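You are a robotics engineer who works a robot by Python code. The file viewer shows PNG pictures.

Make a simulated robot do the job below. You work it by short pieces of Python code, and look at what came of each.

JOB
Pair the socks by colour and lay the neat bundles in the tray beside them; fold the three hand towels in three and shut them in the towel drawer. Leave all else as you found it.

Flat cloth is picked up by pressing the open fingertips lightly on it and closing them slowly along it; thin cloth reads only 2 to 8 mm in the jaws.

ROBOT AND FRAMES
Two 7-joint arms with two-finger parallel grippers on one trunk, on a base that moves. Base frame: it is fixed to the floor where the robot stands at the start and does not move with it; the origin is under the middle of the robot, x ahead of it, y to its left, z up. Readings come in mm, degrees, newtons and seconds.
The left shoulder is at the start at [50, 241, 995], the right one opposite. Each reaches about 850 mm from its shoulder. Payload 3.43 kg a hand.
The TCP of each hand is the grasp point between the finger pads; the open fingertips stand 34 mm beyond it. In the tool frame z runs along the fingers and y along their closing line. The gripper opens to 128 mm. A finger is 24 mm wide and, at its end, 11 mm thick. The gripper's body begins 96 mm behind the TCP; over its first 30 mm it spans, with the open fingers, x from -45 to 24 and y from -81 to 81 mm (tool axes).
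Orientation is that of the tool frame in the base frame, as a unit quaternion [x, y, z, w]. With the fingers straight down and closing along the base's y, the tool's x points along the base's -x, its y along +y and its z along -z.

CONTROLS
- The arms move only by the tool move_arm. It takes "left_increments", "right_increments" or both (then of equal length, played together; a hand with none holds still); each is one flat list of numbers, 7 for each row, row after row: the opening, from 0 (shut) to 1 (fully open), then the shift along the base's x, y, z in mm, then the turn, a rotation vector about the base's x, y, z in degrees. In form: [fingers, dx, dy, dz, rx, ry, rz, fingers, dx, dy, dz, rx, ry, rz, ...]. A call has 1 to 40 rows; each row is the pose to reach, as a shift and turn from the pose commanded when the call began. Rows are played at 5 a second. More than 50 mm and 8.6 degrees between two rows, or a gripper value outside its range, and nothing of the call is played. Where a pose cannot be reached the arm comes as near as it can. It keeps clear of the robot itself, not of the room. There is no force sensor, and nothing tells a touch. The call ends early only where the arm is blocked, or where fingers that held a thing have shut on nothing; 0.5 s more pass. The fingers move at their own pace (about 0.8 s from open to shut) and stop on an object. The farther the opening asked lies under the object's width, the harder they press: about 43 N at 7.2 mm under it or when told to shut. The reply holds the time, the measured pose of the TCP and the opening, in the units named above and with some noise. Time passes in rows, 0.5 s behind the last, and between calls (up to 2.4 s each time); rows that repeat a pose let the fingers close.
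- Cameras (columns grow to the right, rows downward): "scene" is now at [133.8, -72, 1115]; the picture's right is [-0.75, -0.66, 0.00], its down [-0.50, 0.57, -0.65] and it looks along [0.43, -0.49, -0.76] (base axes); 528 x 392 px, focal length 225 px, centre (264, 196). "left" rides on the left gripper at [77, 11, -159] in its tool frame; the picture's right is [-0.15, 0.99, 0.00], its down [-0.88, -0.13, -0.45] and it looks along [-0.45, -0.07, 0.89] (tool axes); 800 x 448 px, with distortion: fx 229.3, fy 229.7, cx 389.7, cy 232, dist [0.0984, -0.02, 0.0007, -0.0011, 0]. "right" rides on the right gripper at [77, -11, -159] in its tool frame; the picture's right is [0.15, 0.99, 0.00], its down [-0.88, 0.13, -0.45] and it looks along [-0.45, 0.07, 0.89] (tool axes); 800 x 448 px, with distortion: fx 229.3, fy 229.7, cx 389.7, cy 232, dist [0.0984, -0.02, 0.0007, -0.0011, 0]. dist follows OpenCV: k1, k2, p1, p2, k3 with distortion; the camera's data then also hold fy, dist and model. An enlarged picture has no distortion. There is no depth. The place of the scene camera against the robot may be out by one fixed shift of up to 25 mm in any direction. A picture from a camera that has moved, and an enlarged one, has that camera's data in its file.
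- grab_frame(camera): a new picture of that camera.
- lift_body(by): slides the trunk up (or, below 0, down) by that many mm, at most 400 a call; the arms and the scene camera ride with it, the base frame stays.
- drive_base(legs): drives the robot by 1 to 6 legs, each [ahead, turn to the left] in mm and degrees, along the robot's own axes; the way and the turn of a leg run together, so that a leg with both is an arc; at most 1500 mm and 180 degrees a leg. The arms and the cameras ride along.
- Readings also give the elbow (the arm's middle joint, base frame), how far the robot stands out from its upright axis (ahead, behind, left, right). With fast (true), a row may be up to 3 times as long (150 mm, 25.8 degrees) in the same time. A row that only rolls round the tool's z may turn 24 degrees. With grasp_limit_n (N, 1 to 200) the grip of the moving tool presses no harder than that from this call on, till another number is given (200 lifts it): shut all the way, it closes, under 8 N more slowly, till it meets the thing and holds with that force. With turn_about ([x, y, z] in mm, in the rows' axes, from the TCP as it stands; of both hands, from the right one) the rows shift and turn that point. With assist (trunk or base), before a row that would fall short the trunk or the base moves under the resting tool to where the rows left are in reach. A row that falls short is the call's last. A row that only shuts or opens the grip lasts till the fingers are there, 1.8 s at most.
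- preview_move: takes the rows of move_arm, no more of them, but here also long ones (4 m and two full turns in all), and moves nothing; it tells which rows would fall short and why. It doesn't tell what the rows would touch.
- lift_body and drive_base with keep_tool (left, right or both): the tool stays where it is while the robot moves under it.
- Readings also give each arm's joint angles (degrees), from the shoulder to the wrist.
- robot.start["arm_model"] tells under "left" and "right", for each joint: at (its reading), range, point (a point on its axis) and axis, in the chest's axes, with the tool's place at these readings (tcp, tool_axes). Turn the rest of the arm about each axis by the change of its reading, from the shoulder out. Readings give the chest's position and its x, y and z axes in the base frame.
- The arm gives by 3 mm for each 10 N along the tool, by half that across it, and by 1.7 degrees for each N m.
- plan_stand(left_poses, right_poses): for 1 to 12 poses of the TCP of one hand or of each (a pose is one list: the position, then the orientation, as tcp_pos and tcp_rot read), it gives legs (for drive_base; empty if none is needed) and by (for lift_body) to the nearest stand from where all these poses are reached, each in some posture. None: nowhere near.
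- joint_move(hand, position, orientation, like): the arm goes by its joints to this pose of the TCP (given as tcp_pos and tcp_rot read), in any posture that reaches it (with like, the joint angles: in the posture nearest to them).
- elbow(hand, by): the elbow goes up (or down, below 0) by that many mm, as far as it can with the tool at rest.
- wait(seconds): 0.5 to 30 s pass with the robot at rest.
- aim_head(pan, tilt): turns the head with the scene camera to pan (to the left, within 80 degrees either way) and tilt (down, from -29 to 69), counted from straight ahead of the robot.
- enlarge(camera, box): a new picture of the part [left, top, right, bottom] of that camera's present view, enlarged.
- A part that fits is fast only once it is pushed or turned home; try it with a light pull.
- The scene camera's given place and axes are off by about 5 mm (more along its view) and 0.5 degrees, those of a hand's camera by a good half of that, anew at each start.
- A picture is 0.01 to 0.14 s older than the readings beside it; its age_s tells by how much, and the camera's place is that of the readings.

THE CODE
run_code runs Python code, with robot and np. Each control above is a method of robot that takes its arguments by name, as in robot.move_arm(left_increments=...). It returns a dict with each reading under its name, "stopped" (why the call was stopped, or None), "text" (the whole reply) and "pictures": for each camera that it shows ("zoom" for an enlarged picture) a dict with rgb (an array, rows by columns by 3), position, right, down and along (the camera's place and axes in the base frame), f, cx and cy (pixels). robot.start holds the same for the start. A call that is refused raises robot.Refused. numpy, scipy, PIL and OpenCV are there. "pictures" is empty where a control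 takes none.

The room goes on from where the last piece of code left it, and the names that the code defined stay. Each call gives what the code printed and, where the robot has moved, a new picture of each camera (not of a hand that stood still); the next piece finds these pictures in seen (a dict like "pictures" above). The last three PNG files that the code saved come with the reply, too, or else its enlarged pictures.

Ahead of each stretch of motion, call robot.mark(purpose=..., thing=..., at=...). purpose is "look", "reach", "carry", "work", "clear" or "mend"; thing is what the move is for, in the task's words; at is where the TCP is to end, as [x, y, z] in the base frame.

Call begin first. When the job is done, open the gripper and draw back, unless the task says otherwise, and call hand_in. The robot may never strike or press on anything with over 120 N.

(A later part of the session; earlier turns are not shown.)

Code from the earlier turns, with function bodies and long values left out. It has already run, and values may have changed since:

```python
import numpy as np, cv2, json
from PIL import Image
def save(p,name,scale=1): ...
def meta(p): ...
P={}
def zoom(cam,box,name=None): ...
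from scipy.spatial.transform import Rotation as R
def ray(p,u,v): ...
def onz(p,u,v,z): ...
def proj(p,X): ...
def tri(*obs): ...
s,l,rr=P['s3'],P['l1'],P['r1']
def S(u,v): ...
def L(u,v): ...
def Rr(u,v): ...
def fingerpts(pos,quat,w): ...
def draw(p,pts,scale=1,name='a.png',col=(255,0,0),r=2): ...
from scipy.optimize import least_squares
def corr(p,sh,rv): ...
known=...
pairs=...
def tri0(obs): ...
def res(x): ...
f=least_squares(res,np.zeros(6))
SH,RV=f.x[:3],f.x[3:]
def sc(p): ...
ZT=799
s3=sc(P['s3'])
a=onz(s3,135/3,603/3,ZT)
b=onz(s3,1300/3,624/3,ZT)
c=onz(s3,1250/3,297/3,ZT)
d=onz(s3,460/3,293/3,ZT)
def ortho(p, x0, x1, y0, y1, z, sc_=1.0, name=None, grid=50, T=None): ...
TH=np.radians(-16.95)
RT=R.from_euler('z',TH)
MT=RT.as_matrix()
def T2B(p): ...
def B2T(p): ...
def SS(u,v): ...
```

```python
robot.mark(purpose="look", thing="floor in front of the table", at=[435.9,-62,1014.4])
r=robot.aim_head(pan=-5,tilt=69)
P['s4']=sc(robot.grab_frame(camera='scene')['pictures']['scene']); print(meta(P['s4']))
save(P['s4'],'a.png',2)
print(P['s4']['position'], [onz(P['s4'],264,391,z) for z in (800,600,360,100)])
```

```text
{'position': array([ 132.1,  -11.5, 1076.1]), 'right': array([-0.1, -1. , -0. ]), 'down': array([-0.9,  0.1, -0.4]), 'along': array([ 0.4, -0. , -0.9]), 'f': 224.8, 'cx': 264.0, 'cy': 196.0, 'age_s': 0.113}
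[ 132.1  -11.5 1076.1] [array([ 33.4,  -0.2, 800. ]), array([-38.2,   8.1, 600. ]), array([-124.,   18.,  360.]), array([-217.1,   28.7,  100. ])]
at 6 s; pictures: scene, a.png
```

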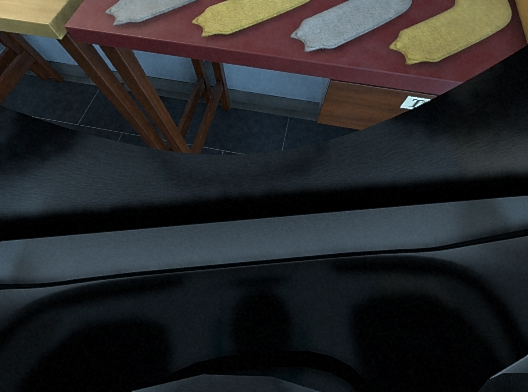

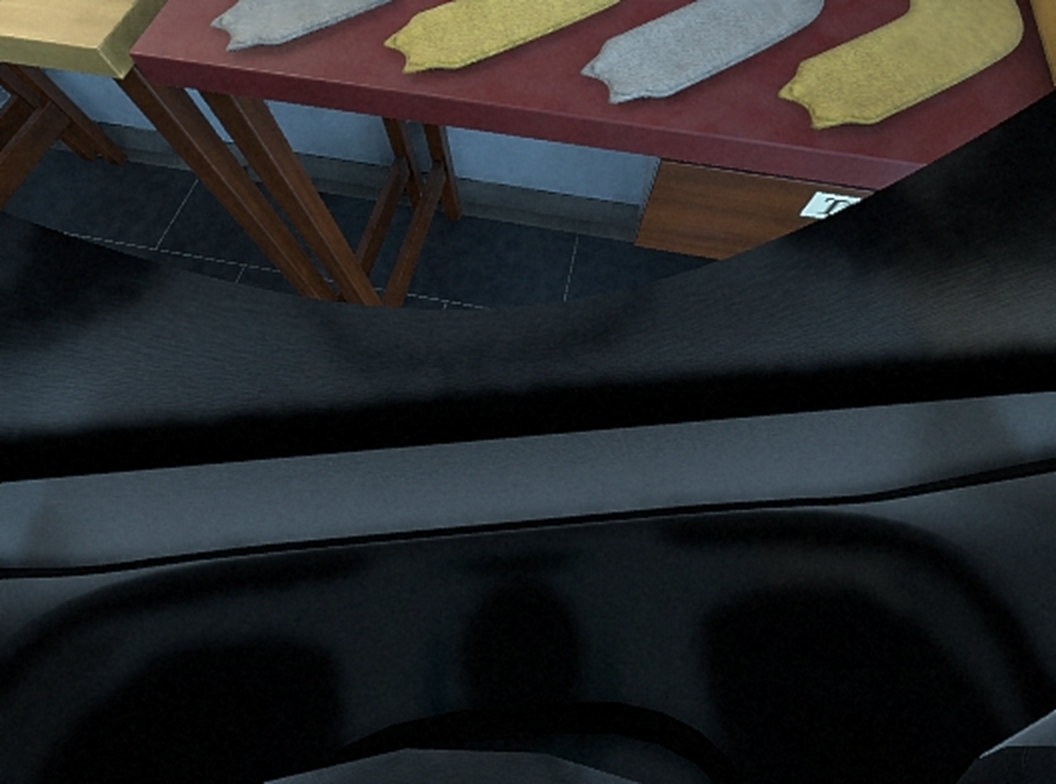

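```python
AM=robot.start['arm_model']
def rot(ax,a):
    ax=np.asarray(ax,float); ax=ax/np.linalg.norm(ax); K=np.array([[0,-ax[2],ax[1]],[ax[2],0,-ax[0]],[-ax[1],ax[0],0]])
    return np.eye(3)+np.sin(a)*K+(1-np.cos(a))*K@K
def fk(h,q):
    m=AM[h]; Rm=np.eye(3); t=np.zeros(3); pts=[];axs=[]
    for i in range(7):
        p=np.array(m['point'][i]); a=np.array(m['axis'][i]); pts.append(Rm@p+t); axs.append(Rm@a)
        Ri=rot(a,np.radians(q[i]-m['at'][i])); t=Rm@(p-Ri@p)+t; Rm=Rm@Ri
    return Rm@np.array(m['tcp'])+t, Rm@np.array(m['tool_axes']).T, np.array(pts), np.array(axs)
R0=R.from_quat([0,1,0,0])
def ori(yaw=0,tilt=0,roll=0):
    "table-frame orientation: yaw of the hand's front (-tool x), tilt: fingers toward that front, roll: fingers toward the hand's left"
    return R.from_euler('z',yaw,degrees=True)*R.from_euler('y',-tilt,degrees=True)*R.from_euler('x',roll,degrees=True)*R0
def ik(h,pos,Rt,q0,it=60):
    rg=np.array(AM[h]['range']); q=np.clip(np.array(q0,float),rg[:,0]+2,rg[:,1]-2)
    for k in range(it):
        p,Rm,pts,axs=fk(h,q); e=np.r_[pos-p,250*R.from_matrix(Rt@Rm.T).as_rotvec()]
        if np.linalg.norm(e)<.5: break
        J=np.r_[np.cross(axs,p-pts).T,250*axs.T]
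        free=np.ones(7)
        for _ in range(2):
            Jf=J*free; dq=np.degrees(Jf.T@np.linalg.solve(Jf@Jf.T+400*np.eye(6),e))
            hit=((q+dq>rg[:,1]-2)&(q>=rg[:,1]-2.1))|((q+dq<rg[:,0]+2)&(q<=rg[:,0]+2.1))
            if not hit.any(): break
            free[hit]=0
        dq*=min(1,25/np.abs(dq).max()); q=np.clip(q+dq,rg[:,0]+2,rg[:,1]-2)
    return q,np.linalg.norm(e)
def tochest(stand,p,Rr_):
    u,v,hd,zc=stand; Rz=R.from_euler('z',-hd,degrees=True)
    return Rz.apply(np.array(p)-[u,v,zc]),(Rz*Rr_).as_matrix()
def iks(h,stand,p,Rr_,n=12,seed=0):
    rs=np.random.RandomState(seed); rg=np.array(AM[h]['range']); pc,Rc=tochest(stand,p,Rr_); out=[]
    for i in range(n):
        q,e=ik(h,pc,Rc,rs.uniform(rg[:,0]*.8,rg[:,1]*.8))
        if e<1: out.append(q)
    return out
for h in AM:
    p,Rm,pts,_=fk(h,AM[h]['at']); print(h,np.linalg.norm(pts[3]-pts[1]),np.linalg.norm(pts[5]-pts[3]))
    p,Rm,pts,_=fk(h,[0,0,0,0,0,0,0]); print(p,Rm.round(2),pts)
stand=(285,130,10,1150)
for h,p,o in [('right',(885,110,833),ori(90)),('right',(885,110,833),ori(-90)),('right',(885,-262,833),ori(90)),('right',(885,298,833),ori(90,20)),('left',(555,390,833),ori(-90)),('left',(555,-150,833),ori(-90,25)),('left',(555,22,833),ori(-90,10))]:
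    qs=iks(h,stand,p,o); print(h,p,len(qs))
    for q in qs[:5]: print('   ',q,fk(h,q)[2][3])
```

```text
left 310.6429783529639 300.62862471827265
[  49.9  241.2 -846. ] [[-1.  0.  0.]
 [ 0.  1.  0.]
 [-0.  0. -1.]] [[  50.   176.8    0. ]
 [  50.   241.2    0. ]
 [  50.   241.2  -93. ]
 [  70.1  241.2 -310. ]
 [  50.   241.2 -406. ]
 [  50.   241.2 -610. ]
 [  49.9  241.2 -665. ]]
right 310.71303480864776 300.6284417682399
[  50.2 -241.1 -846. ] [[-1.  0.  0.]
 [ 0.  1. -0.]
 [-0. -0. -1.]] [[  50.  -176.7    0. ]
 [  50.  -241.1    0. ]
 [  50.  -241.1  -93. ]
 [  70.1 -241.1 -310.1]
 [  50.1 -241.1 -406. ]
 [  50.2 -241.1 -610. ]
 [  50.2 -241.2 -665. ]]
right (885, 110, 833) 8
    [  95.6   11.9 -120.7   56.8  -68.1   69.   139.2] [ 356.5 -288.4   19.6]
    [ 53.2 -17.9   7.9  56.7 162.  109.1 103.6] [ 298.8 -148.5 -161.4]
    [  53.   -17.2    6.6   56.7  -16.5 -109.4  -75.7] [ 299.2 -151.4 -162.5]
    [ 65.2  10.6 -54.4  56.7  52.6 -99.4 -44.9] [ 334.4 -282.2 -118.3]
    [  53.5  -19.7   11.5   56.7  -22.1 -108.5  -78.3] [ 297.3 -140.1 -158.7]
right (885, 110, 833) 9
    [  66.    11.3  -56.4   56.9 -125.5   98.6  -44.2] [ 335.4 -285.3 -114.7]
    [ 53.1 -17.9   7.9  56.8 161.9 109.2 -76.4] [ 298.6 -148.4 -161.7]
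    [  57.5    2.4  -31.9   56.8   29.1 -107.1  126. ] [ 320.7 -243.3 -152.5]
    [ 103.     5.6 -140.4   56.7  -47.2   60.5  -46.7] [ 355.3 -258.6   54.8]
    [  53.5  -19.7   11.4   56.7  -22.  -108.5  101.8] [ 297.4 -140.4 -158.8]
right (885, -262, 833) 9
    [-64.  145.    3.9  63.6 -23.7  50.9  84.7] [ 287.8 -417.8   93.7]
    [ 101.5   54.3 -128.6   63.2  -69.6   67.7  102.5] [ 242.1 -483.8   26.4]
    [ 55.3   7.2  43.5  63.3 147.1 108.8  55.2] [ 309.8 -293.9 -162.1]
    [  44.7   34.7   -3.6   63.4   28.5 -110.   -92.8] [ 244.1 -416.7 -167.5]
    [  49.9   47.7  -29.8   63.3   53.8 -100.8  -82. ] [ 226.6 -463.7 -125.7]
right (885, 298, 833) 5
    [  88.7  -14.  -135.6   22.4  -30.    61.   123.4] [ 347.  -152.4  -21. ]
    [ 73.5 -12.5 -55.2  22.6  64.3 -75.6 -51.6] [ 340.  -157.7  -74.1]
    [ 68.4 -21.   -5.1  22.5  14.3 -82.  -59.6] [ 325.9 -128.4  -87.7]
    [ 68.3 -21.   -5.1  22.6  14.3 -82.  -59.6] [ 325.8 -128.4  -88.1]
    [ 71.3 -14.5 -40.9  22.6  50.  -78.1 -53.3] [ 336.1 -150.8  -81. ]
left (555, 390, 833) 5
    [-64.  134.2  41.4 134.1 -97.2  56.8 162.7] [259.4 454.2  85.4]
    [ 116.9   45.1 -139.7  134.1  -96.9   55.8  162.8] [260.3 451.6  89.5]
    [  29.5   45.8  -41.4  134.1   59.6 -113.   -35.6] [ 174.3  454.2 -188.8]
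    [  30.9   46.8  -43.1  134.1   60.5 -111.8  -34.8] [ 176.8  457.9 -183. ]
    [  35.5   49.8  -48.5  134.    62.9 -107.9  -32.6] [ 183.7  468.3 -164.4]
left (555, -150, 833) 0
code12:28: RuntimeWarning: divide by zero encountered in scalar divide
  dq*=min(1,25/np.abs(dq).max()); q=np.clip(q+dq,rg[:,0]+2,rg[:,1]-2)
left (555, 22, 833) 5
    [  39.2  -13.2  -70.7  101.4   40.7 -111.3   -8.9] [ 243.1  151.9 -226.4]
    [  39.4  -13.1  -70.9  101.4   41.  -111.1   -8.7] [ 244.   152.3 -225.7]
    [  39.5  -13.1  -70.9  101.4   41.1 -111.1   -8.6] [ 244.3  152.4 -225.5]
    [  71.9   -8.5  -93.1  101.4 -109.4   83.4 -170. ] [338.3 175.6 -95.3]
    [  39.3  -13.2  -70.8  101.4   40.9 -111.2   -8.8] [ 243.7  152.1 -225.9]
at 6 s; pictures: none, as the robot has not moved
```

```python
from scipy.interpolate import PchipInterpolator
from scipy.spatial.transform import Slerp
CMD={}; LAST={}
def sync(r,hands=('left','right'),grip=False):
    for h in hands:
        g=CMD[h][2] if (h in CMD and not grip) else r[h+'_grip_width']
        CMD[h]=(B2T(r[h+'_tcp_pos']),RT.inv()*R.from_quat(r[h+'_tcp_rot']),g)
def stand_of(r):
    x,y,hd=r['robot x, y, heading']; p=B2T([x,y,0]); return np.array([p[0],p[1],hd-np.degrees(TH),r['chest position'][2]])
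def show(r):
    LAST.clear(); LAST.update({k:v for k,v in r.items() if k!='pictures'})
    print('t',r['time_s'],'stopped',r['stopped'],'stand',stand_of(r))
    for h in ('left','right'):
        p=B2T(r[h+'_tcp_pos']); Rm=RT.inv()*R.from_quat(r[h+'_tcp_rot'])
        print(' ',h,p,'d',p-CMD[h][0] if h in CMD else '', 'ang %.1f'%np.degrees((Rm*CMD[h][1].inv()).magnitude()) if h in CMD else '','grip',r[h+'_grip_width'],'elbow',B2T(r[h+'_elbow']).round(),'q',np.round(r[h+'_joint angles']))
def mark(purpose,thing,at): robot.mark(purpose=purpose,thing=thing,at=[float(x) for x in T2B(at).round(1)])
robot.mark(purpose="reach", thing="yellow socks", at=[700,-62,1214])
r=robot.lift_body(by=200); sync(r,grip=True); show(r); print(r['stands out'])
r=robot.drive_base(legs=[[255,0]]); sync(r); show(r); print(r['text'])
r=robot.aim_head(pan=-22,tilt=50)
```

```text
t 9.2 stopped None stand [  -3.5    0.2   17.1 1195.2]
  left [ 435.2   68.  1213.8] d [0. 0. 0.] ang 0.0 grip 128.0 elbow [ 213.  264. 1396.] q [ 132.   -6. -105.   58.  -45.   98. -119.]
  right [ 440.8 -306.5 1051. ] d [0. 0. 0.] ang 0.0 grip 128.0 elbow [ 212. -501. 1277.] q [ 10. 105.  -1. 118. 107. -91.  27.]
[480.0, 280.0, 300.0, 610.0]
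t 11.4 stopped None stand [ 245.8   76.    16.6 1195.2]
  left [ 680.8  140.9 1214.1] d [0. 0. 0.] ang 0.0 grip 128.0 elbow [ 460.  338. 1396.] q [ 132.   -6. -105.   58.  -45.   98. -119.]
  right [ 685.4 -233.5 1051.4] d [0. 0. 0.] ang 0.0 grip 128.0 elbow [ 455. -427. 1277.] q [ 10. 105.  -1. 118. 108. -91.  27.]
time_s: 11.4
left_tcp_pos: [692.3, -63.7, 1214.1]
left_tcp_rot: [0.002, 1.0, 0.0, -0.001]
left_grip_width: 128.0
left_joint angles: [132.0, -6.0, -105.2, 57.8, -44.8, 97.7, -118.9]
left_elbow: [538.0, 189.0, 1396.0]
right_tcp_pos: [587.5, -423.2, 1051.4]
right_tcp_rot: [0.002, 1.0, 0.002, -0.002]
right_grip_width: 128.0
right_joint angles: [9.5, 105.0, -0.8, 118.0, 107.5, -90.9, 26.9]
right_elbow: [311.0, -541.0, 1277.0]
trunk travel left (down, up): [-366.0, 35.0]
robot x, y, heading: [257.3, 1.0, -0.3]
stands out: [480.0, 280.0, 300.0, 610.0]
chest position: [256.6, -0.3, 1195.2]
chest axes: [[1.0, -0.003, -0.0005], [0.003, 1.0, 0.0], [0.0005, 0.0, 1.0]]
head pan, tilt: [-5.1, 68.7]
at 13 s; pictures: scene, right, left
```

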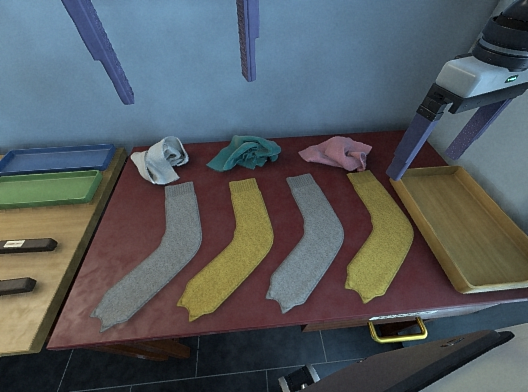

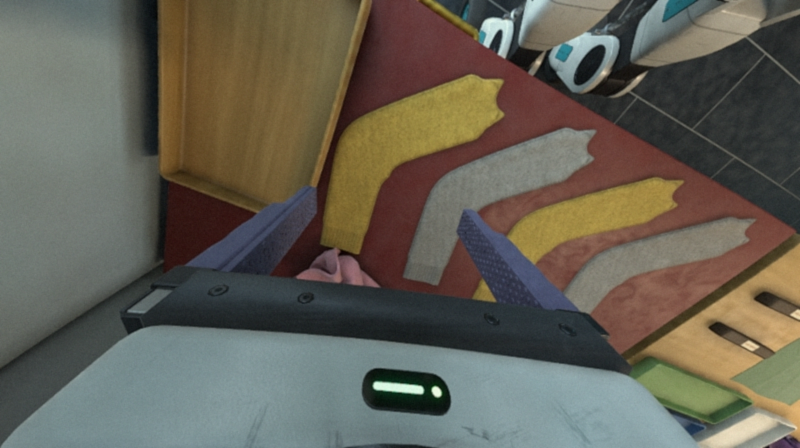

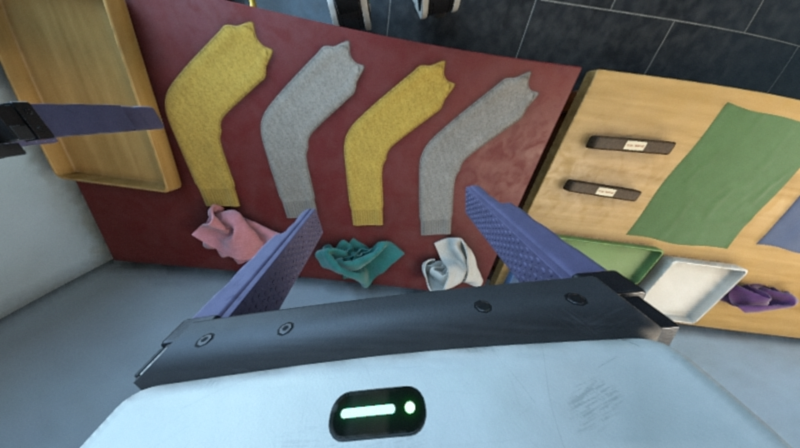

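```python
P['s5']=seen['scene'];P['l2']=seen['left'];P['r2']=seen['right']
def G(cam):
    p=robot.grab_frame(camera=cam)['pictures'][cam]; return p
P['s5z']=zoom('scene',[80,110,430,370])
P['l2z']=zoom('left',[150,10,550,240]); P['r2z']=zoom('right',[300,50,770,310])
ims=[ortho(p,470,1120,-380,500,803,1.3,n,T=T2B) for p,n in [(sc(P['s5z']),'a.png'),(P['l2z'],'b.png'),(P['r2z'],'c.png')]]
```

```text
at 13 s; pictures: a.png, b.png, c.png
```

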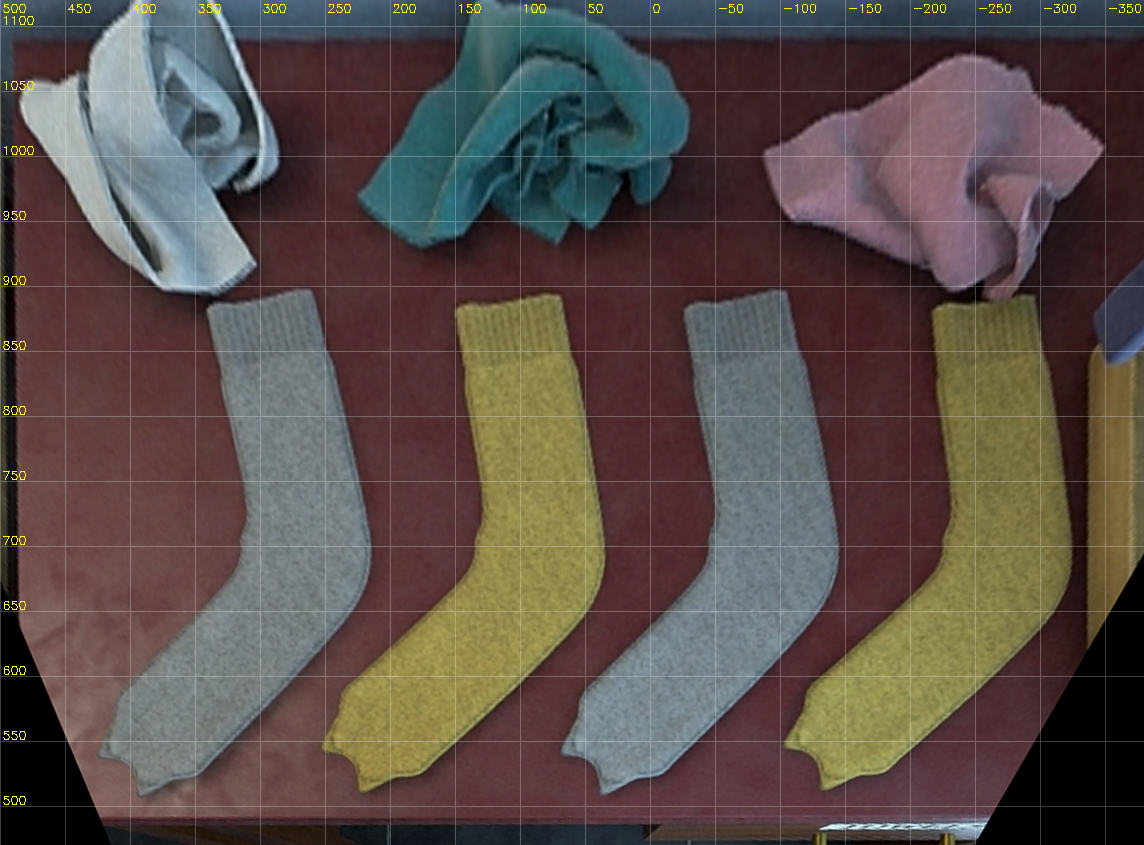

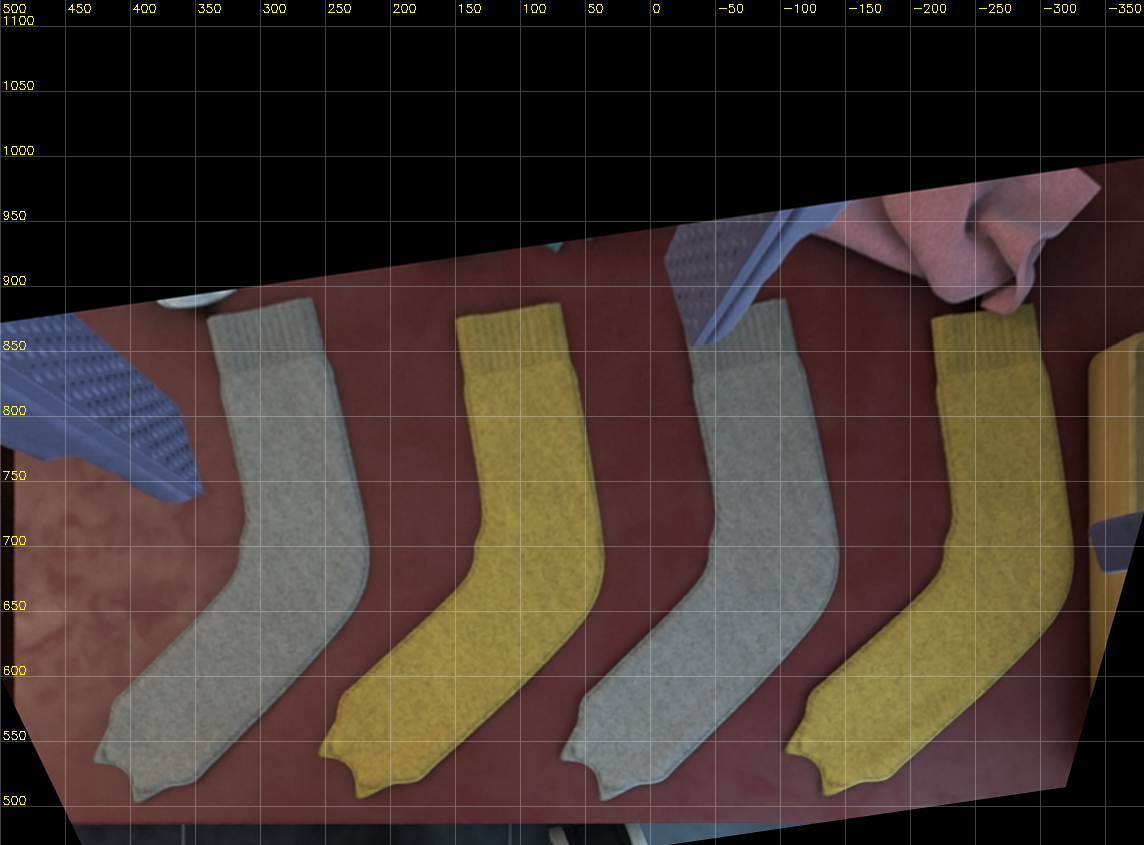

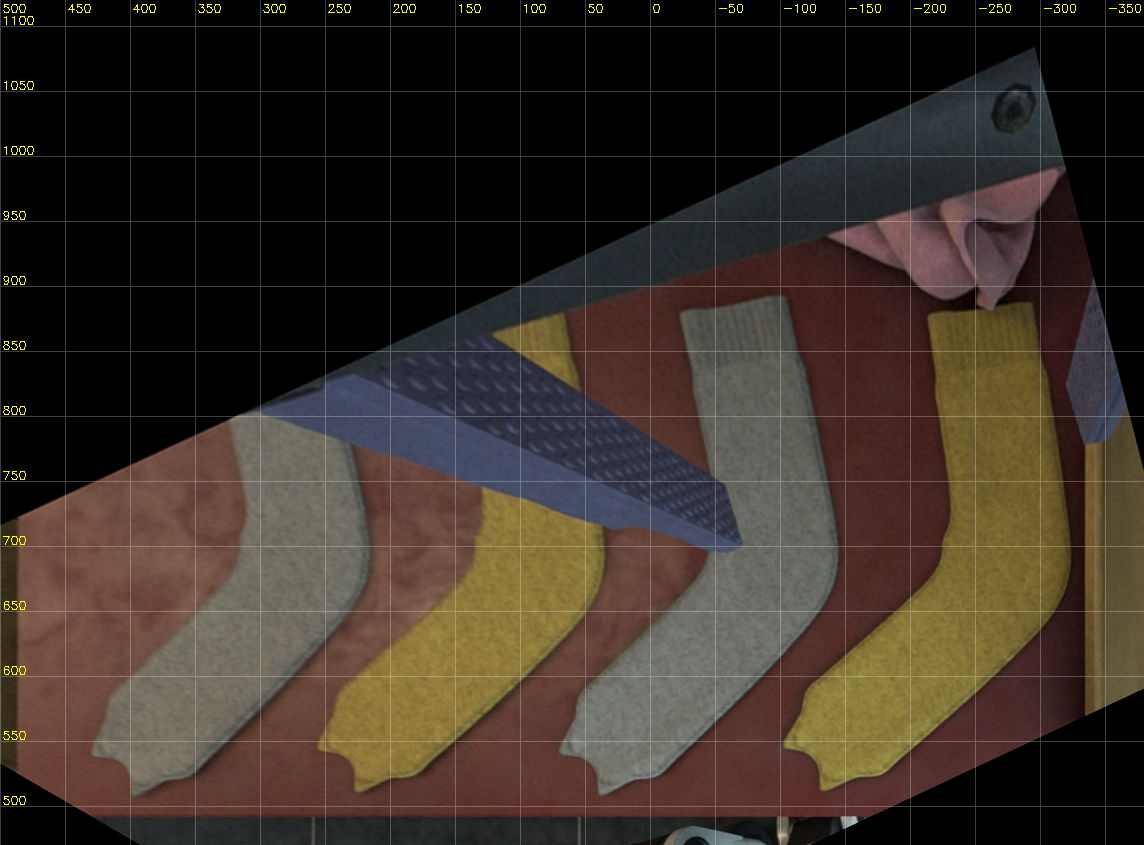

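```python
EZ=np.array([0,0,34.])
def tip(h): p,Rm,g=CMD[h]; return p+Rm.apply(EZ)
def low(Rm,g=0):
    "how far the lowest fingertip corner is under the tip centre"
    M=Rm.as_matrix(); return 12*abs(M[2,0])+(g/2+5)*abs(M[2,1])
def K(p=None,o=None,g=None): return (None if p is None else np.array(p,float),o,g)
def gen(keys,start=None,step=42,ang=7.8,smooth=True):
    "keys: dicts with L,R = K(tip,ori,opening) and n rows at least; returns tip-pose rows for each hand"
    st={h:(start[h] if start and h in start else (tip(h),CMD[h][1],CMD[h][2])) for h in ('left','right')}
    seq={h:[st[h]] for h in st}; used={h:False for h in st}
    for k in keys:
        for h,c in (('left','L'),('right','R')):
            pv=seq[h][-1]
            if c in k and k[c] is not None:
                used[h]=True; seq[h].append(tuple(pv[i] if k[c][i] is None else k[c][i] for i in range(3)))
            else: seq[h].append(pv)
    ns=[k.get('n',1) for k in keys]
    for it in range(200):
        t=np.r_[0,np.cumsum(ns)]; tt=np.arange(t[-1]+1); out={}; bad=set()
        for h in st:
            ps=np.array([s_[0] for s_ in seq[h]]); gs=np.array([s_[2] for s_ in seq[h]],float)
            pp=PchipInterpolator(t,ps)(tt) if (smooth and len(t)>2) else np.array([np.interp(tt,t,ps[:,i]) for i in range(3)]).T
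            rr_=Slerp(t,R.concatenate([s_[1] for s_ in seq[h]]))(tt); gg=np.interp(tt,t,gs)
            tc=pp-rr_.apply(EZ)
            dd=np.linalg.norm(np.diff(tc,axis=0),axis=1); rv=(rr_[:-1].inv()*rr_[1:]).as_rotvec(degrees=True); da=np.linalg.norm(rv,axis=1)
            for i in np.where((dd>step)|(da>ang))[0]: bad.add(int(np.searchsorted(t,i,side='right')-1))
            out[h]=[(pp[i],rr_[i],gg[i]) for i in range(1,len(tt))]
        if not bad: break
        for b_ in bad: ns[b_]+=1
    return {h:out[h] for h in out if used[h]}
def cat(*paths):
    hs=set(h for p_ in paths for h in p_); out={h:[] for h in hs}
    for p_ in paths:
        n=len(next(iter(p_.values())))
        for h in hs: out[h]+=p_[h] if h in p_ else [out[h][-1] if out[h] else (tip(h),CMD[h][1],CMD[h][2])]*n
    return out
def endof(path,start=None):
    e=dict(start or {}); e.update({h:path[h][-1] for h in path}); return e
def incs(path,i0,i1,stride=1):
    kw={}
    for h,rows in path.items():
        p0,R0_,_=CMD[h]; fl_=[]
        idx=list(range(i0,i1)); idx=idx[::-1][::stride][::-1]
        for i in idx:
            p,Rm,g=rows[i]
            fl_+=[float(np.clip(g/128,0,1))]+[float(x) for x in T2B(p-Rm.apply(EZ)-p0)]+[float(x) for x in T2B((Rm*R0_.inv()).as_rotvec(degrees=True))]
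        kw[h+'_increments']=fl_
    return kw
def pv(path):
    n=len(next(iter(path.values()))); sd=int(np.ceil(n/40))
    t=robot.preview_move(**incs(path,0,n,sd))['text']; print('preview',n,'rows, stride',sd,':',t); return t.startswith('every row is in reach')
def play(path,check=True,quiet=False,**kw):
    n=len(next(iter(path.values())))
    if check and not pv(path): raise RuntimeError('preview failed')
    m=int(np.ceil(n/40)); cuts=np.linspace(0,n,m+1).round().astype(int)
    for i0,i1 in zip(cuts[:-1],cuts[1:]):
        r=robot.move_arm(**incs(path,i0,i1),**kw)
        if r['stopped']:
            print(r['text']); sync(r,list(path)); show(r); raise RuntimeError('stopped')
        for h in path:
            p,Rm,g=path[h][i1-1]; CMD[h]=(p-Rm.apply(EZ),Rm,g)
    if not quiet: show(r)
    else: LAST.update({k:v for k,v in r.items() if k!='pictures'})
    return r
def dirv(a): return np.array([np.cos(np.radians(a)),np.sin(np.radians(a)),0])
Z=np.array([0,0,1.])
cuffY2=np.array([884,-255.5,0]); toeY2=np.array([530,-117,0]); cuffY1=np.array([884.5,109.5,0]); toeY1=np.array([529,239.7,0])
gR=cuffY2-46*dirv(6); gL=toeY2-42*dirv(135)
for tl in (0,-10,-18):
    oR=ori(96); oL=ori(45,tl)
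    path=gen([dict(L=K(gL+[20,60,900],oL,44),R=K(gR+[-10,0,900],oR,44),n=8),dict(L=K(gL+[0,0,825]),R=K(gR+[0,0,825]),n=3),dict(L=K(gL+[0,0,802]),R=K(gR+[0,0,802]),n=2),
      dict(L=K(gL+[0,60,930]),R=K(gR+[0,60,930]),n=2),dict(L=K(gL+[0,250,960]),R=K(gR+[0,250,960]),n=2),dict(L=K(gL+[0,357,810]),R=K(gR+[0,365,810]),n=2)])
    pv(path)
```

```text
preview 33 rows, stride 1 : left hand would fall short: row 7, 8, 9, 10, 11, 12, 13, 14, 15, 16, 17, 18, 19, 20, 21, 22, 23 (row 7: the arm would meet the robot's body; short by 34.0 mm and 3.0 degrees; another posture of the arm reaches the last pose; with assist the robot looks for a place from which the rows are in reach)
right hand would fall short: row 28, 29, 30, 31, 32, 33 (row 28: joint 1, 2 at its end (1 is at the shoulder); short by 7.0 mm and 0.0 degrees; another posture of the arm reaches the last pose; with assist the robot looks for a place from which the rows are in reach)
preview 33 rows, stride 1 : left hand would fall short: row 8, 9, 10, 11, 12, 13, 14, 15, 16, 17, 18, 19, 20, 21, 22 (row 8: the arm would meet the robot's body; short by 33.0 mm and 3.0 degrees; another posture of the arm reaches the last pose; with assist the robot looks for a place from which the rows are in reach)
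right hand would fall short: row 28, 29, 30, 31, 32, 33 (row 28: joint 1, 2 at its end (1 is at the shoulder); short by 7.0 mm and 0.0 degrees; another posture of the arm reaches the last pose; with assist the robot looks for a place from which the rows are in reach)
preview 33 rows, stride 1 : left hand would fall short: row 8, 9, 10, 11, 12, 13, 14, 15, 16, 17, 18, 19, 20, 21, 22 (row 8: the arm would meet the robot's body; short by 21.0 mm and 2.0 degrees; another posture of the arm reaches the last pose; with assist the robot looks for a place from which the rows are in reach)
right hand would fall short: row 28, 29, 30, 31, 32, 33 (row 28: joint 1, 2 at its end (1 is at the shoulder); short by 7.0 mm and 0.0 degrees; another posture of the arm reaches the last pose; with assist the robot looks for a place from which the rows are in reach)
at 13 s; pictures: scene
```

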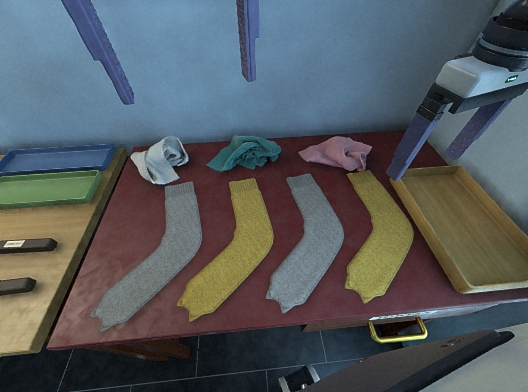

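```python
def swivels(h,stand,tp,o,n=25):
    "IK solutions of a tip pose, sorted by elbow height"
    qs=iks(h,stand,np.array(tp)-o.apply(EZ),o,n=n)
    out=[]
    for q in qs:
        e=fk(h,q)[2][3]; out.append((e[2],q,e))
    return sorted(out,key=lambda x:x[0])
import warnings; warnings.filterwarnings('ignore')
cuffG1=np.array([886.5,300.5,0]); toeG1=np.array([522,411.5,0]); cuffG2=np.array([887,-64.5,0]); toeG2=np.array([524,53.5,0])
stand=stand_of(LAST); print(stand)
gR=cuffG1-46*dirv(9); gL=toeG1-42*dirv(137)
for tl in (20,28):
  print('tilt',tl)
  for e,q,el in swivels('right',stand,gR+[0,0,806],ori(99,tl)): print('  ',q,el)
dL=toeG2-toeG1; dR=cuffG2-cuffG1
for tl in (0,-10,-18):
    oL=ori(47,tl)
    path=gen([dict(L=K(gL+[20,-30,900],oL,44),n=8),dict(L=K(gL+[0,0,825]),n=3),dict(L=K(gL+[0,0,802]),n=2),
      dict(L=K(gL+[0,-60,930]),n=2),dict(L=K(gL+[0,-350,960]),n=2),dict(L=K(gL+dL+[0,-80,930]),n=2),dict(L=K(gL+dL+[0,0,810]),n=2)])
    pv(path)
```

```text
[ 245.8   76.    16.6 1195.2]
tilt 20
tilt 28
   [ 62.7 -16.1   5.2  24.4  14.8 -78.5 -73.1] [ 324.4 -156.9 -119.1]
   [ 63.3 -11.6 -16.5  24.2  35.6 -76.5 -68.7] [ 329.  -173.4 -118.9]
   [ 62.9 -17.    9.7  24.2  10.5 -78.7 -74.1] [ 323.9 -153.5 -117.7]
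   [ 63.  -17.4  11.4  24.2   8.9 -78.7 -74.4] [ 323.7 -152.3 -117.3]
   [ 63.1 -18.3  15.8  24.4   4.7 -78.9 -75.4] [ 322.9 -149.  -116.6]
   [ 65.9  -6.9 -41.7  24.1  60.1 -72.4 -64.9] [ 335.7 -190.6 -111.2]
   [ 66.3  -6.3 -44.9  24.3  63.3 -71.8 -64.5] [ 336.5 -192.9 -110.1]
   [ 66.5  -6.1 -46.2  24.4  64.5 -71.5 -64.3] [ 336.9 -193.7 -109.6]
   [ 67.2  -5.7 -49.8  24.1  68.1 -70.8 -64.1] [ 338.  -195.1 -107.1]
   [ 67.9  -5.  -54.4  24.4  72.6 -69.8 -63.6] [ 339.2 -198.  -105. ]
   [  82.8   -5.4 -128.8   24.3  -28.7   55.6  109.9] [ 353.2 -196.2  -51.1]
preview 40 rows, stride 1 : left hand would fall short: row 32, 33, 34, 35, 36, 37, 38, 39 (row 32: the arm would meet the robot's body; short by 28.0 mm and 0.0 degrees; another posture of the arm reaches the last pose; with assist the robot looks for a place from which the rows are in reach)
preview 40 rows, stride 1 : left hand would fall short: row 33, 34, 35, 36, 37 (row 33: the arm would meet the robot's body; short by 12.0 mm and 0.0 degrees; another posture of the arm reaches the last pose; with assist the robot looks for a place from which the rows are in reach)
preview 40 rows, stride 1 : every row is in reach
at 13 s; pictures: scene
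```

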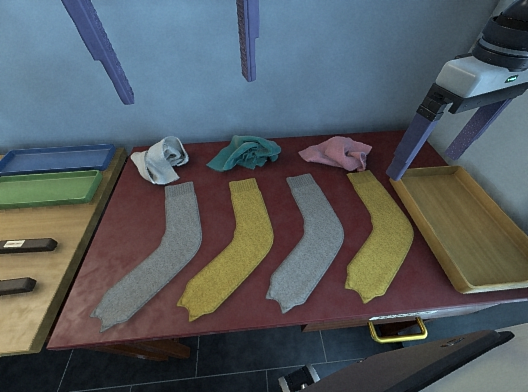

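```python
gR=cuffG1-54*dirv(9); gL=toeG1-42*dirv(137)
oR=ori(82,17); oL=ori(47,0)
for e,q,el in swivels('right',stand,gR+[0,0,803],oR): print('  ',q,el)
print(tip('right'),tip('left'))
path=gen([dict(L=K(gL+[20,-30,900],oL,44),R=K(gR+[-30,-60,900],oR,44),n=8),dict(L=K(gL+[0,0,825]),R=K(gR+[0,0,830]),n=3),dict(L=K(gL+[0,0,802]),R=K(gR+[0,0,805]),n=2)])
pv(path)
path=gen([dict(L=K([620,260,1040],ori(35),80),R=K([700,-80,880],ori(50,10),80),n=4),dict(L=K(gL+[20,-30,900],oL,44),R=K(gR+[-30,-60,880],oR,44),n=4),dict(L=K(gL+[0,0,825]),R=K(gR+[0,0,830]),n=3),dict(L=K(gL+[0,0,802]),R=K(gR+[0,0,805]),n=2)])
pv(path)
```

```text
[ 58.2 -20.7  -2.4  34.    3.8 -82.4 -47.3] [ 306.9 -130.8 -135.7]
   [ 58.3 -20.8  -2.1  33.8   3.5 -82.3 -47.4] [ 307.  -130.5 -135.1]
   [ 58.3 -20.8  -1.9  33.8   3.3 -82.3 -47.5] [ 306.9 -130.2 -135.1]
   [ 58.4 -20.8  -2.1  33.7   3.6 -82.3 -47.4] [ 307.2 -130.6 -134.8]
   [ 58.4 -20.8  -1.9  33.7   3.4 -82.3 -47.5] [ 307.1 -130.3 -134.7]
   [ 62.9  -9.9 -41.2  33.7  41.8 -77.6 -36.1] [ 326.7 -175.  -124.9]
   [ 62.9  -9.8 -41.4  33.6  42.  -77.6 -36.1] [ 326.8 -175.  -124.6]
   [ 65.6  -7.3 -53.5  33.8  53.8 -74.7 -33.4] [ 333.2 -185.8 -115.1]
   [ 66.   -7.  -55.1  33.9  55.3 -74.4 -33. ] [ 334.1 -187.2 -113.8]
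   [ 66.4  -6.8 -56.2  33.7  56.5 -74.  -32.9] [ 334.7 -187.7 -112.5]
   [  83.2   -5.3 -113.9   33.9  -64.8   56.7  148.6] [ 354.  -194.4  -44.2]
[ 685.2 -233.4 1017.4] [ 680.7  140.9 1180.1]
preview 20 rows, stride 1 : right hand would fall short: row 11, 12, 13, 14, 15, 16, 17, 18, 19, 20 (row 11: joint 1, 2 at its end (1 is at the shoulder); short by 22.0 mm and 3.0 degrees; another posture of the arm reaches the last pose; with assist the robot looks for a place from which the rows are in reach)
preview 20 rows, stride 1 : right hand would fall short: row 11, 12, 13, 14, 15, 16, 17, 18, 19, 20 (row 11: joint 1, 2 at its end (1 is at the shoulder); short by 11.0 mm and 1.0 degrees; another posture of the arm reaches the last pose; with assist the robot looks for a place from which the rows are in reach)
at 13 s; pictures: scene
```

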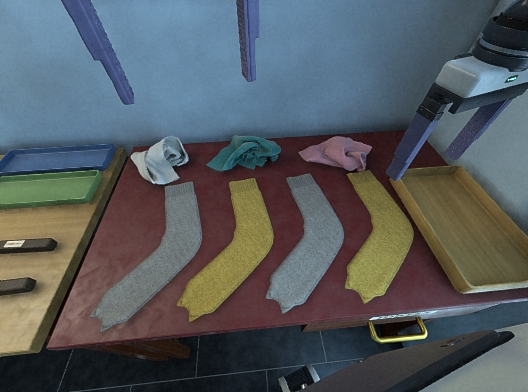

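```python
def toT(stand,pc): return R.from_euler('z',stand[2],degrees=True).apply(pc)+[stand[0],stand[1],stand[3]]
def jpath(h,q1,n=10):
    q0=np.array(LAST[h+'_joint angles']); st=stand_of(LAST)
    for a_ in np.linspace(0,1,n+1):
        p,Rm,pts,_=fk(h,q0+(q1-q0)*a_); print('  tip',toT(st,p+Rm@EZ).round(),'elbow',toT(st,pts[3]).round())
def jmove(h,tp,o,like):
    r=robot.joint_move(hand=h,position=[float(x) for x in T2B(np.array(tp)-o.apply(EZ))],orientation=[float(x) for x in (RT*o).as_quat()],like=[float(x) for x in like])
    if r['stopped']: print(r['text']); sync(r,[h])
    else: CMD[h]=(np.array(tp,float)-o.apply(EZ),o,CMD[h][2])
    show(r); return r
preR=gR+[-25,-50,915]
pc,Rc=tochest(stand,preR-oR.apply(EZ),oR); q1,e=ik('right',pc,Rc,[70,5,-55,55,55,-90,-33]); print(q1,e)
jpath('right',q1)
```

```text
[ 66.3   7.  -50.8  66.9  57.9 -94.  -19.5] 0.08181984907533613
  tip [ 685. -233. 1018.] elbow [ 455. -426. 1277.]
  tip [ 714. -229.  995.] elbow [ 463. -433. 1226.]
  tip [ 742. -215.  969.] elbow [ 479. -428. 1175.]
  tip [ 767. -187.  941.] elbow [ 500. -412. 1130.]
  tip [ 790. -146.  915.] elbow [ 526. -384. 1092.]
  tip [809. -92. 894.] elbow [ 555. -346. 1064.]
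  tip [822. -29. 882.] elbow [ 584. -301. 1046.]
  tip [829.  39. 878.] elbow [ 609. -249. 1040.]
  tip [828. 110. 883.] elbow [ 630. -194. 1045.]
  tip [821. 178. 895.] elbow [ 642. -136. 1060.]
  tip [808. 242. 915.] elbow [ 646.  -79. 1082.]
at 13 s; pictures: none, as the robot has not moved
```

```python
mark('reach','grey sock, toe',gL+[0,0,836])
play(gen([dict(L=K(gL+[15,-20,900],oL,50),n=9),dict(L=K(gL+[0,0,835]),n=3)]))
mark('reach','grey sock, cuff',gR+[0,0,838])
jmove('right',preR,oR,q1)
pv(gen([dict(R=K(gR+[0,0,830],oR,46),n=4),dict(R=K(gR+[0,0,803]),n=2)]))
```

```text
preview 15 rows, stride 1 : every row is in reach
t 16.0 stopped None stand [ 246.3   76.1   16.6 1195.1]
  left [552.5 382.9 868.8] d [-0.2  0.  -0.2] ang 0.1 grip 49.6 elbow [ 376.  587. 1238.] q [ 104.   46. -125.  118.  -93.   64.  -80.]
  right [ 685.6 -233.6 1051.9] d [ 0.2 -0.   0.5] ang 0.2 grip 128.0 elbow [ 456. -427. 1277.] q [ 10. 105.  -1. 118. 108. -91.  27.]
t 19.8 stopped None stand [ 246.3   76.1   16.6 1195.4]
  left [552.4 382.7 869. ] d [-0.3 -0.2 -0. ] ang 0.1 grip 49.6 elbow [ 377.  587. 1238.] q [ 104.   46. -125.  118.  -93.   64.  -80.]
  right [807.5 232.7 947.7] d [0.7 0.5 0.2] ang 0.3 grip 128.0 elbow [ 646.  -78. 1083.] q [ 66.   7. -50.  66.  58. -94. -20.]
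preview 6 rows, stride 1 : every row is in reach
at 20 s; pictures: scene, right, left
```

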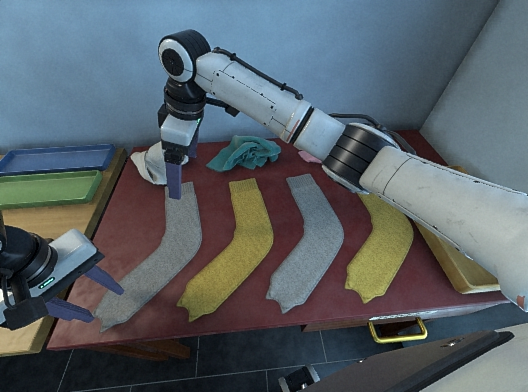

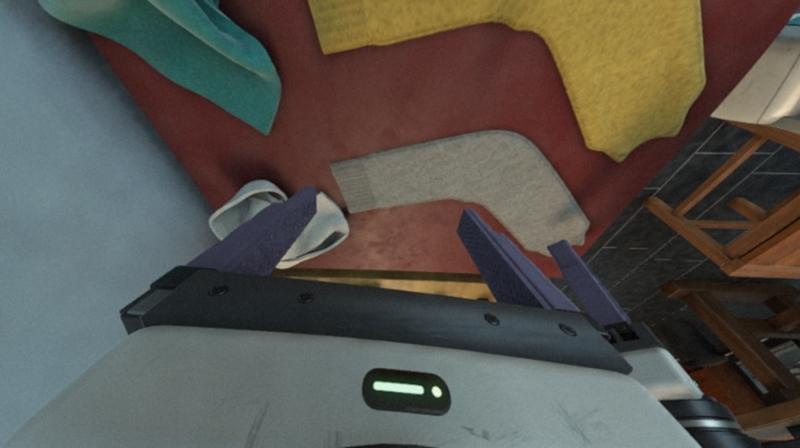

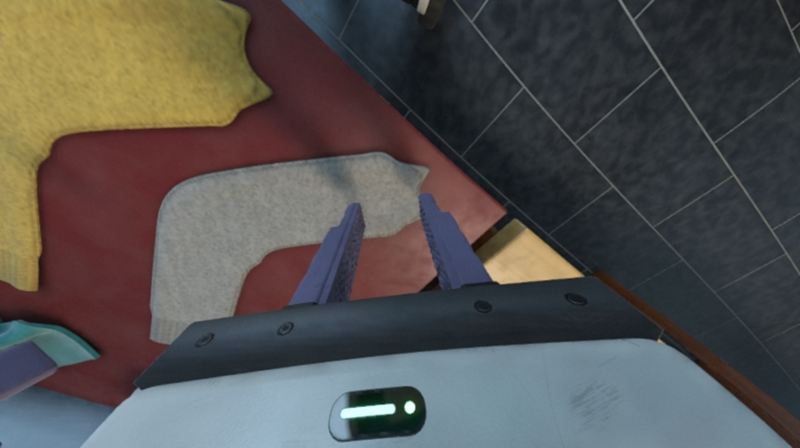

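```python
P['l3']=seen['left'];P['r3']=seen['right']
def height_scan(pa,pb,box,zs,scl=1.5):
    "offset between two cameras' top-down maps of a patch, for several heights"
    for z in zs:
        A=cv2.cvtColor(ortho(pa,*box,z,scl,T=T2B,grid=0),cv2.COLOR_RGB2GRAY).astype(np.float32); B=cv2.cvtColor(ortho(pb,*box,z,scl,T=T2B,grid=0),cv2.COLOR_RGB2GRAY).astype(np.float32)
        A=cv2.GaussianBlur(A,(0,0),1.5);B=cv2.GaussianBlur(B,(0,0),1.5)
        try:
            cc,W=cv2.findTransformECC(A,B,np.eye(2,3,dtype=np.float32),cv2.MOTION_TRANSLATION,(3,100,1e-5))
            print(z,'du %.1f dv %.1f cc %.2f'%(-W[1,2]/scl,-W[0,2]/scl,cc))
        except Exception as e: print(z,'fail')
box=(497,600,150,280)
print('l3-r3');height_scan(P['l3'],P['r3'],box,[798,802,806,810])
print('l3-l2');height_scan(P['l3'],P['l2z'],box,[798,802,806,810])
print('r3-r2');height_scan(P['r3'],P['r2z'],box,[798,802,806,810])
box=(620,760,190,350)
print('l3-r3');height_scan(P['l3'],P['r3'],box,[798,802,806,810])
print('r3-r2');height_scan(P['r3'],P['r2z'],box,[798,802,806,810])
z=zoom('left',[300,120,520,260],'a.png')
_=ortho(P['l3'],470,950,150,520,803,1.6,'b.png',T=T2B);_=ortho(P['r3'],470,950,150,520,803,1.6,'c.png',T=T2B)
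```

```text
l3-r3
798 du -16.6 dv 2.8 cc 0.84
802 du -11.8 dv -0.9 cc 0.84
806 du 0.6 dv -3.1 cc 0.82
810 du 5.7 dv -8.0 cc 0.82
l3-l2
798 du -14.0 dv 5.8 cc 0.84
802 du -15.7 dv 2.8 cc 0.84
806 du -15.1 dv 0.1 cc 0.84
810 du -13.9 dv -2.6 cc 0.83
r3-r2
798 du 5.3 dv 7.8 cc 0.95
802 du 2.1 dv 4.5 cc 0.96
806 du -1.0 dv 1.3 cc 0.96
810 du -4.3 dv -1.8 cc 0.94
l3-r3
798 du -8.8 dv 6.3 cc 0.97
802 du -3.4 dv 2.8 cc 0.97
806 du 1.9 dv -0.8 cc 0.97
810 du 6.9 dv -4.3 cc 0.97
r3-r2
798 du 5.4 dv 6.9 cc 0.91
802 du 3.3 dv 3.7 cc 0.91
806 du 1.1 dv 0.6 cc 0.90
810 du -1.2 dv -2.5 cc 0.89
at 20 s; pictures: a.png, b.png, c.png
```

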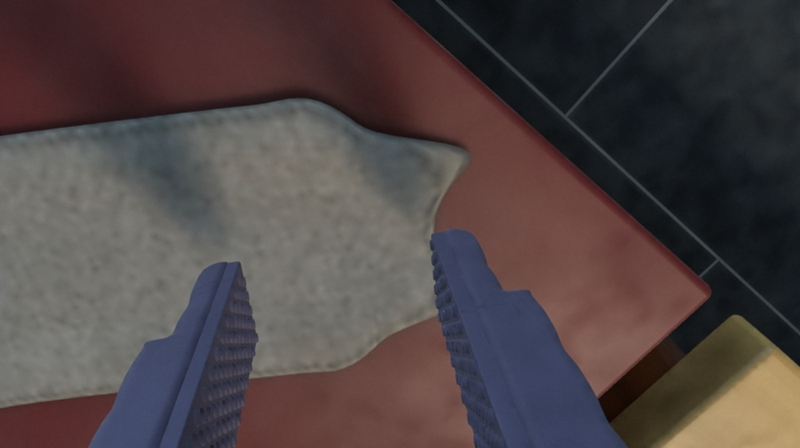

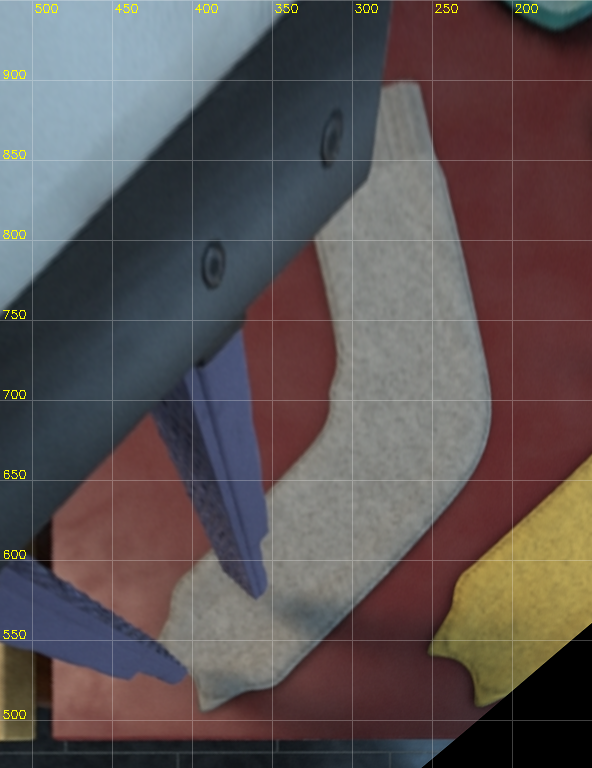

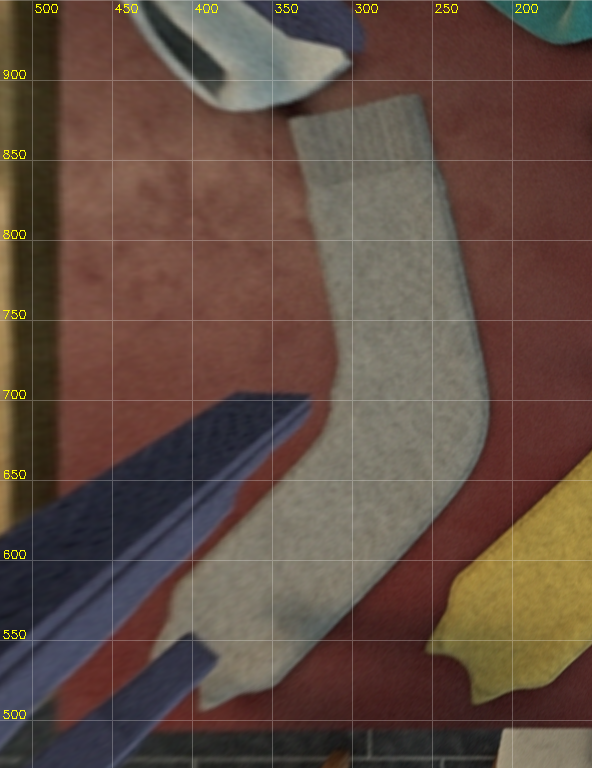

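```python
gL=toeG1-45*dirv(137)
mark('reach','grey sock',gR+[0,0,838])
r=play(gen([dict(L=K(gL+[0,0,820],None,46),R=K(gR+[0,0,828],oR,46),n=5),dict(L=K(gL+[0,0,802.5]),R=K(gR+[0,0,802.5+low(oR)]),n=3)]))
P['l4']=G('left');P['r4']=G('right')
_=zoom('left',[310,150,490,260],'a.png');_=zoom('right',[310,150,490,260],'b.png')
```

```text
preview 8 rows, stride 1 : every row is in reach
t 22.4 stopped None stand [ 246.3   76.1   16.6 1195.4]
  left [555.3 380.7 837.2] d [ 0.4 -0.1  0.7] ang 0.1 grip 42.6 elbow [ 388.  581. 1222.] q [  99.   44. -126.  116.  -97.   61.  -78.]
  right [832.3 282.1 838.4] d [ 0.5 -0.1 -0.1] ang 0.2 grip 45.8 elbow [ 618.   -5. 1083.] q [ 66.  -8. -53.  33.  54. -75. -34.]
at 22 s; pictures: scene, right, left, a.png, b.png
```

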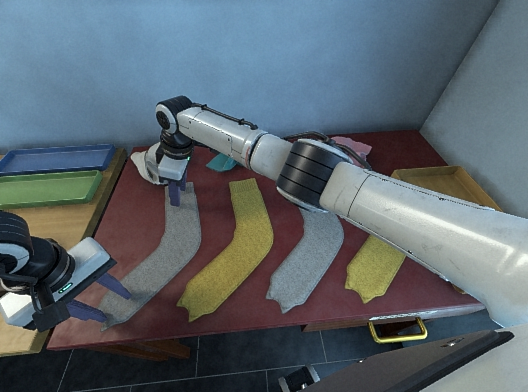

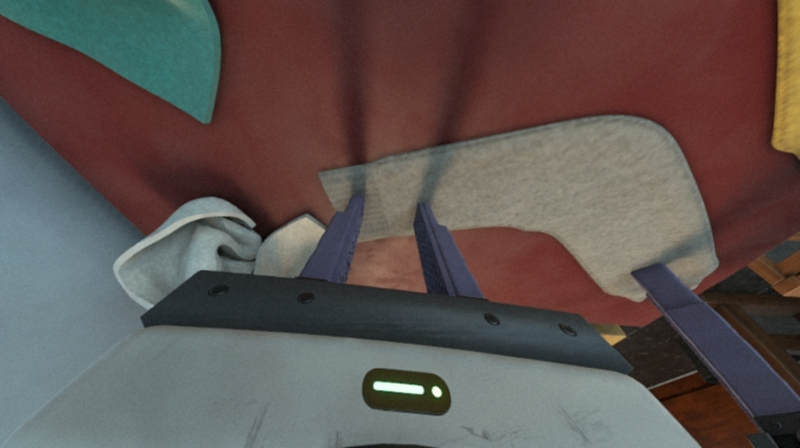

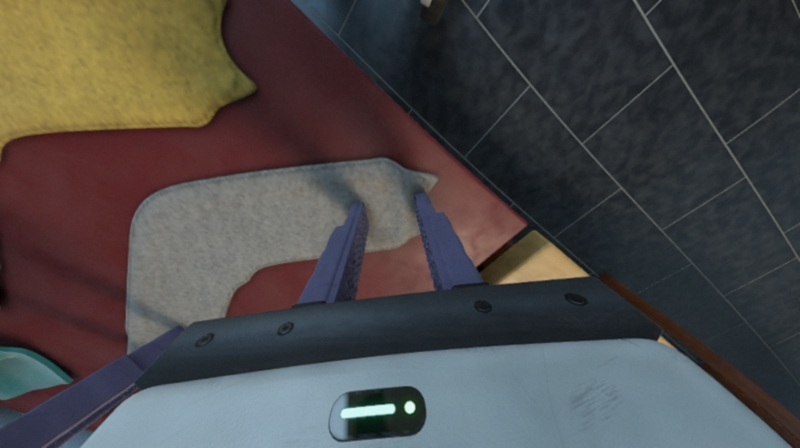

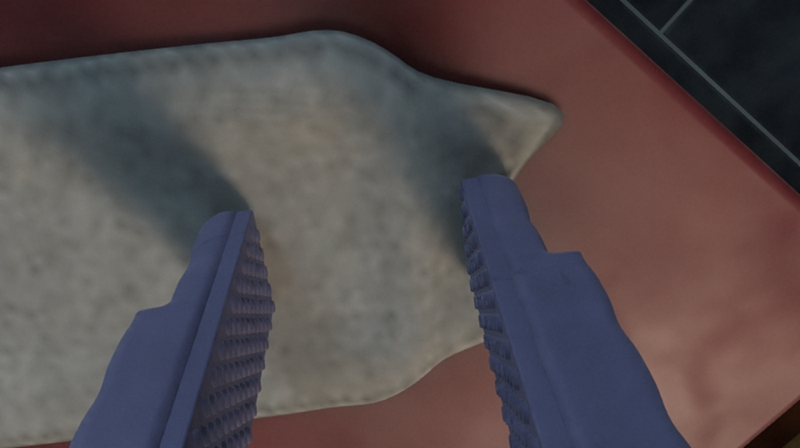

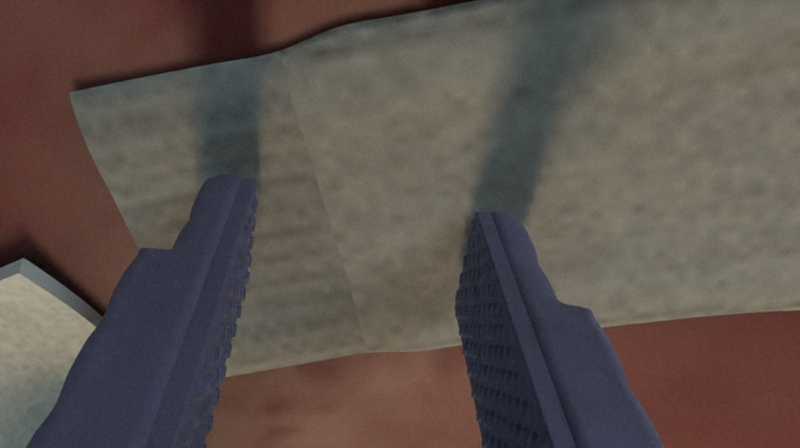

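```python
mark('reach','grey sock',gR+[0,0,836])
pL=gL+[0,0,801.5]; pR=gR+[0,0,800+low(oR)]
r=play(gen([dict(L=K(pL,None,43),R=K(pR),n=2)]))
pL2=pL-16*dirv(137); pR2=pR+16*dirv(172)
r=play(gen([dict(L=K(pL2,None,11),R=K(pR2,None,14),n=7),dict(L=K(g=0),R=K(g=0),n=2),dict(n=1)],smooth=False))
_=zoom('left',[310,150,490,260],'a.png');_=zoom('right',[310,150,490,260],'b.png')
```

```text
preview 2 rows, stride 1 : every row is in reach
t 23.4 stopped None stand [ 246.3   76.1   16.6 1195.5]
  left [555.4 380.5 836.4] d [ 0.5 -0.3  0.9] ang 0.2 grip 42.6 elbow [ 388.  581. 1221.] q [  99.   44. -126.  116.  -97.   61.  -78.]
  right [832.3 282.1 836.9] d [ 0.5 -0.1  0.9] ang 0.2 grip 45.8 elbow [ 618.   -4. 1083.] q [ 66.  -8. -53.  32.  54. -75. -34.]
preview 10 rows, stride 1 : every row is in reach
t 26.7 stopped None stand [ 246.3   76.1   16.6 1195.4]
  left [566.4 369.8 836.5] d [-0.2 -0.1  1. ] ang 0.2 grip 3.8 elbow [ 401.  574. 1219.] q [  98.   41. -124.  114.  -96.   61.  -78.]
  right [816.1 284.2 836.9] d [ 0.2 -0.3  0.9] ang 0.1 grip 3.2 elbow [ 618.  -18. 1068.] q [ 63.  -5. -54.  41.  52. -77. -29.]
at 27 s; pictures: scene, right, left, a.png, b.png
```

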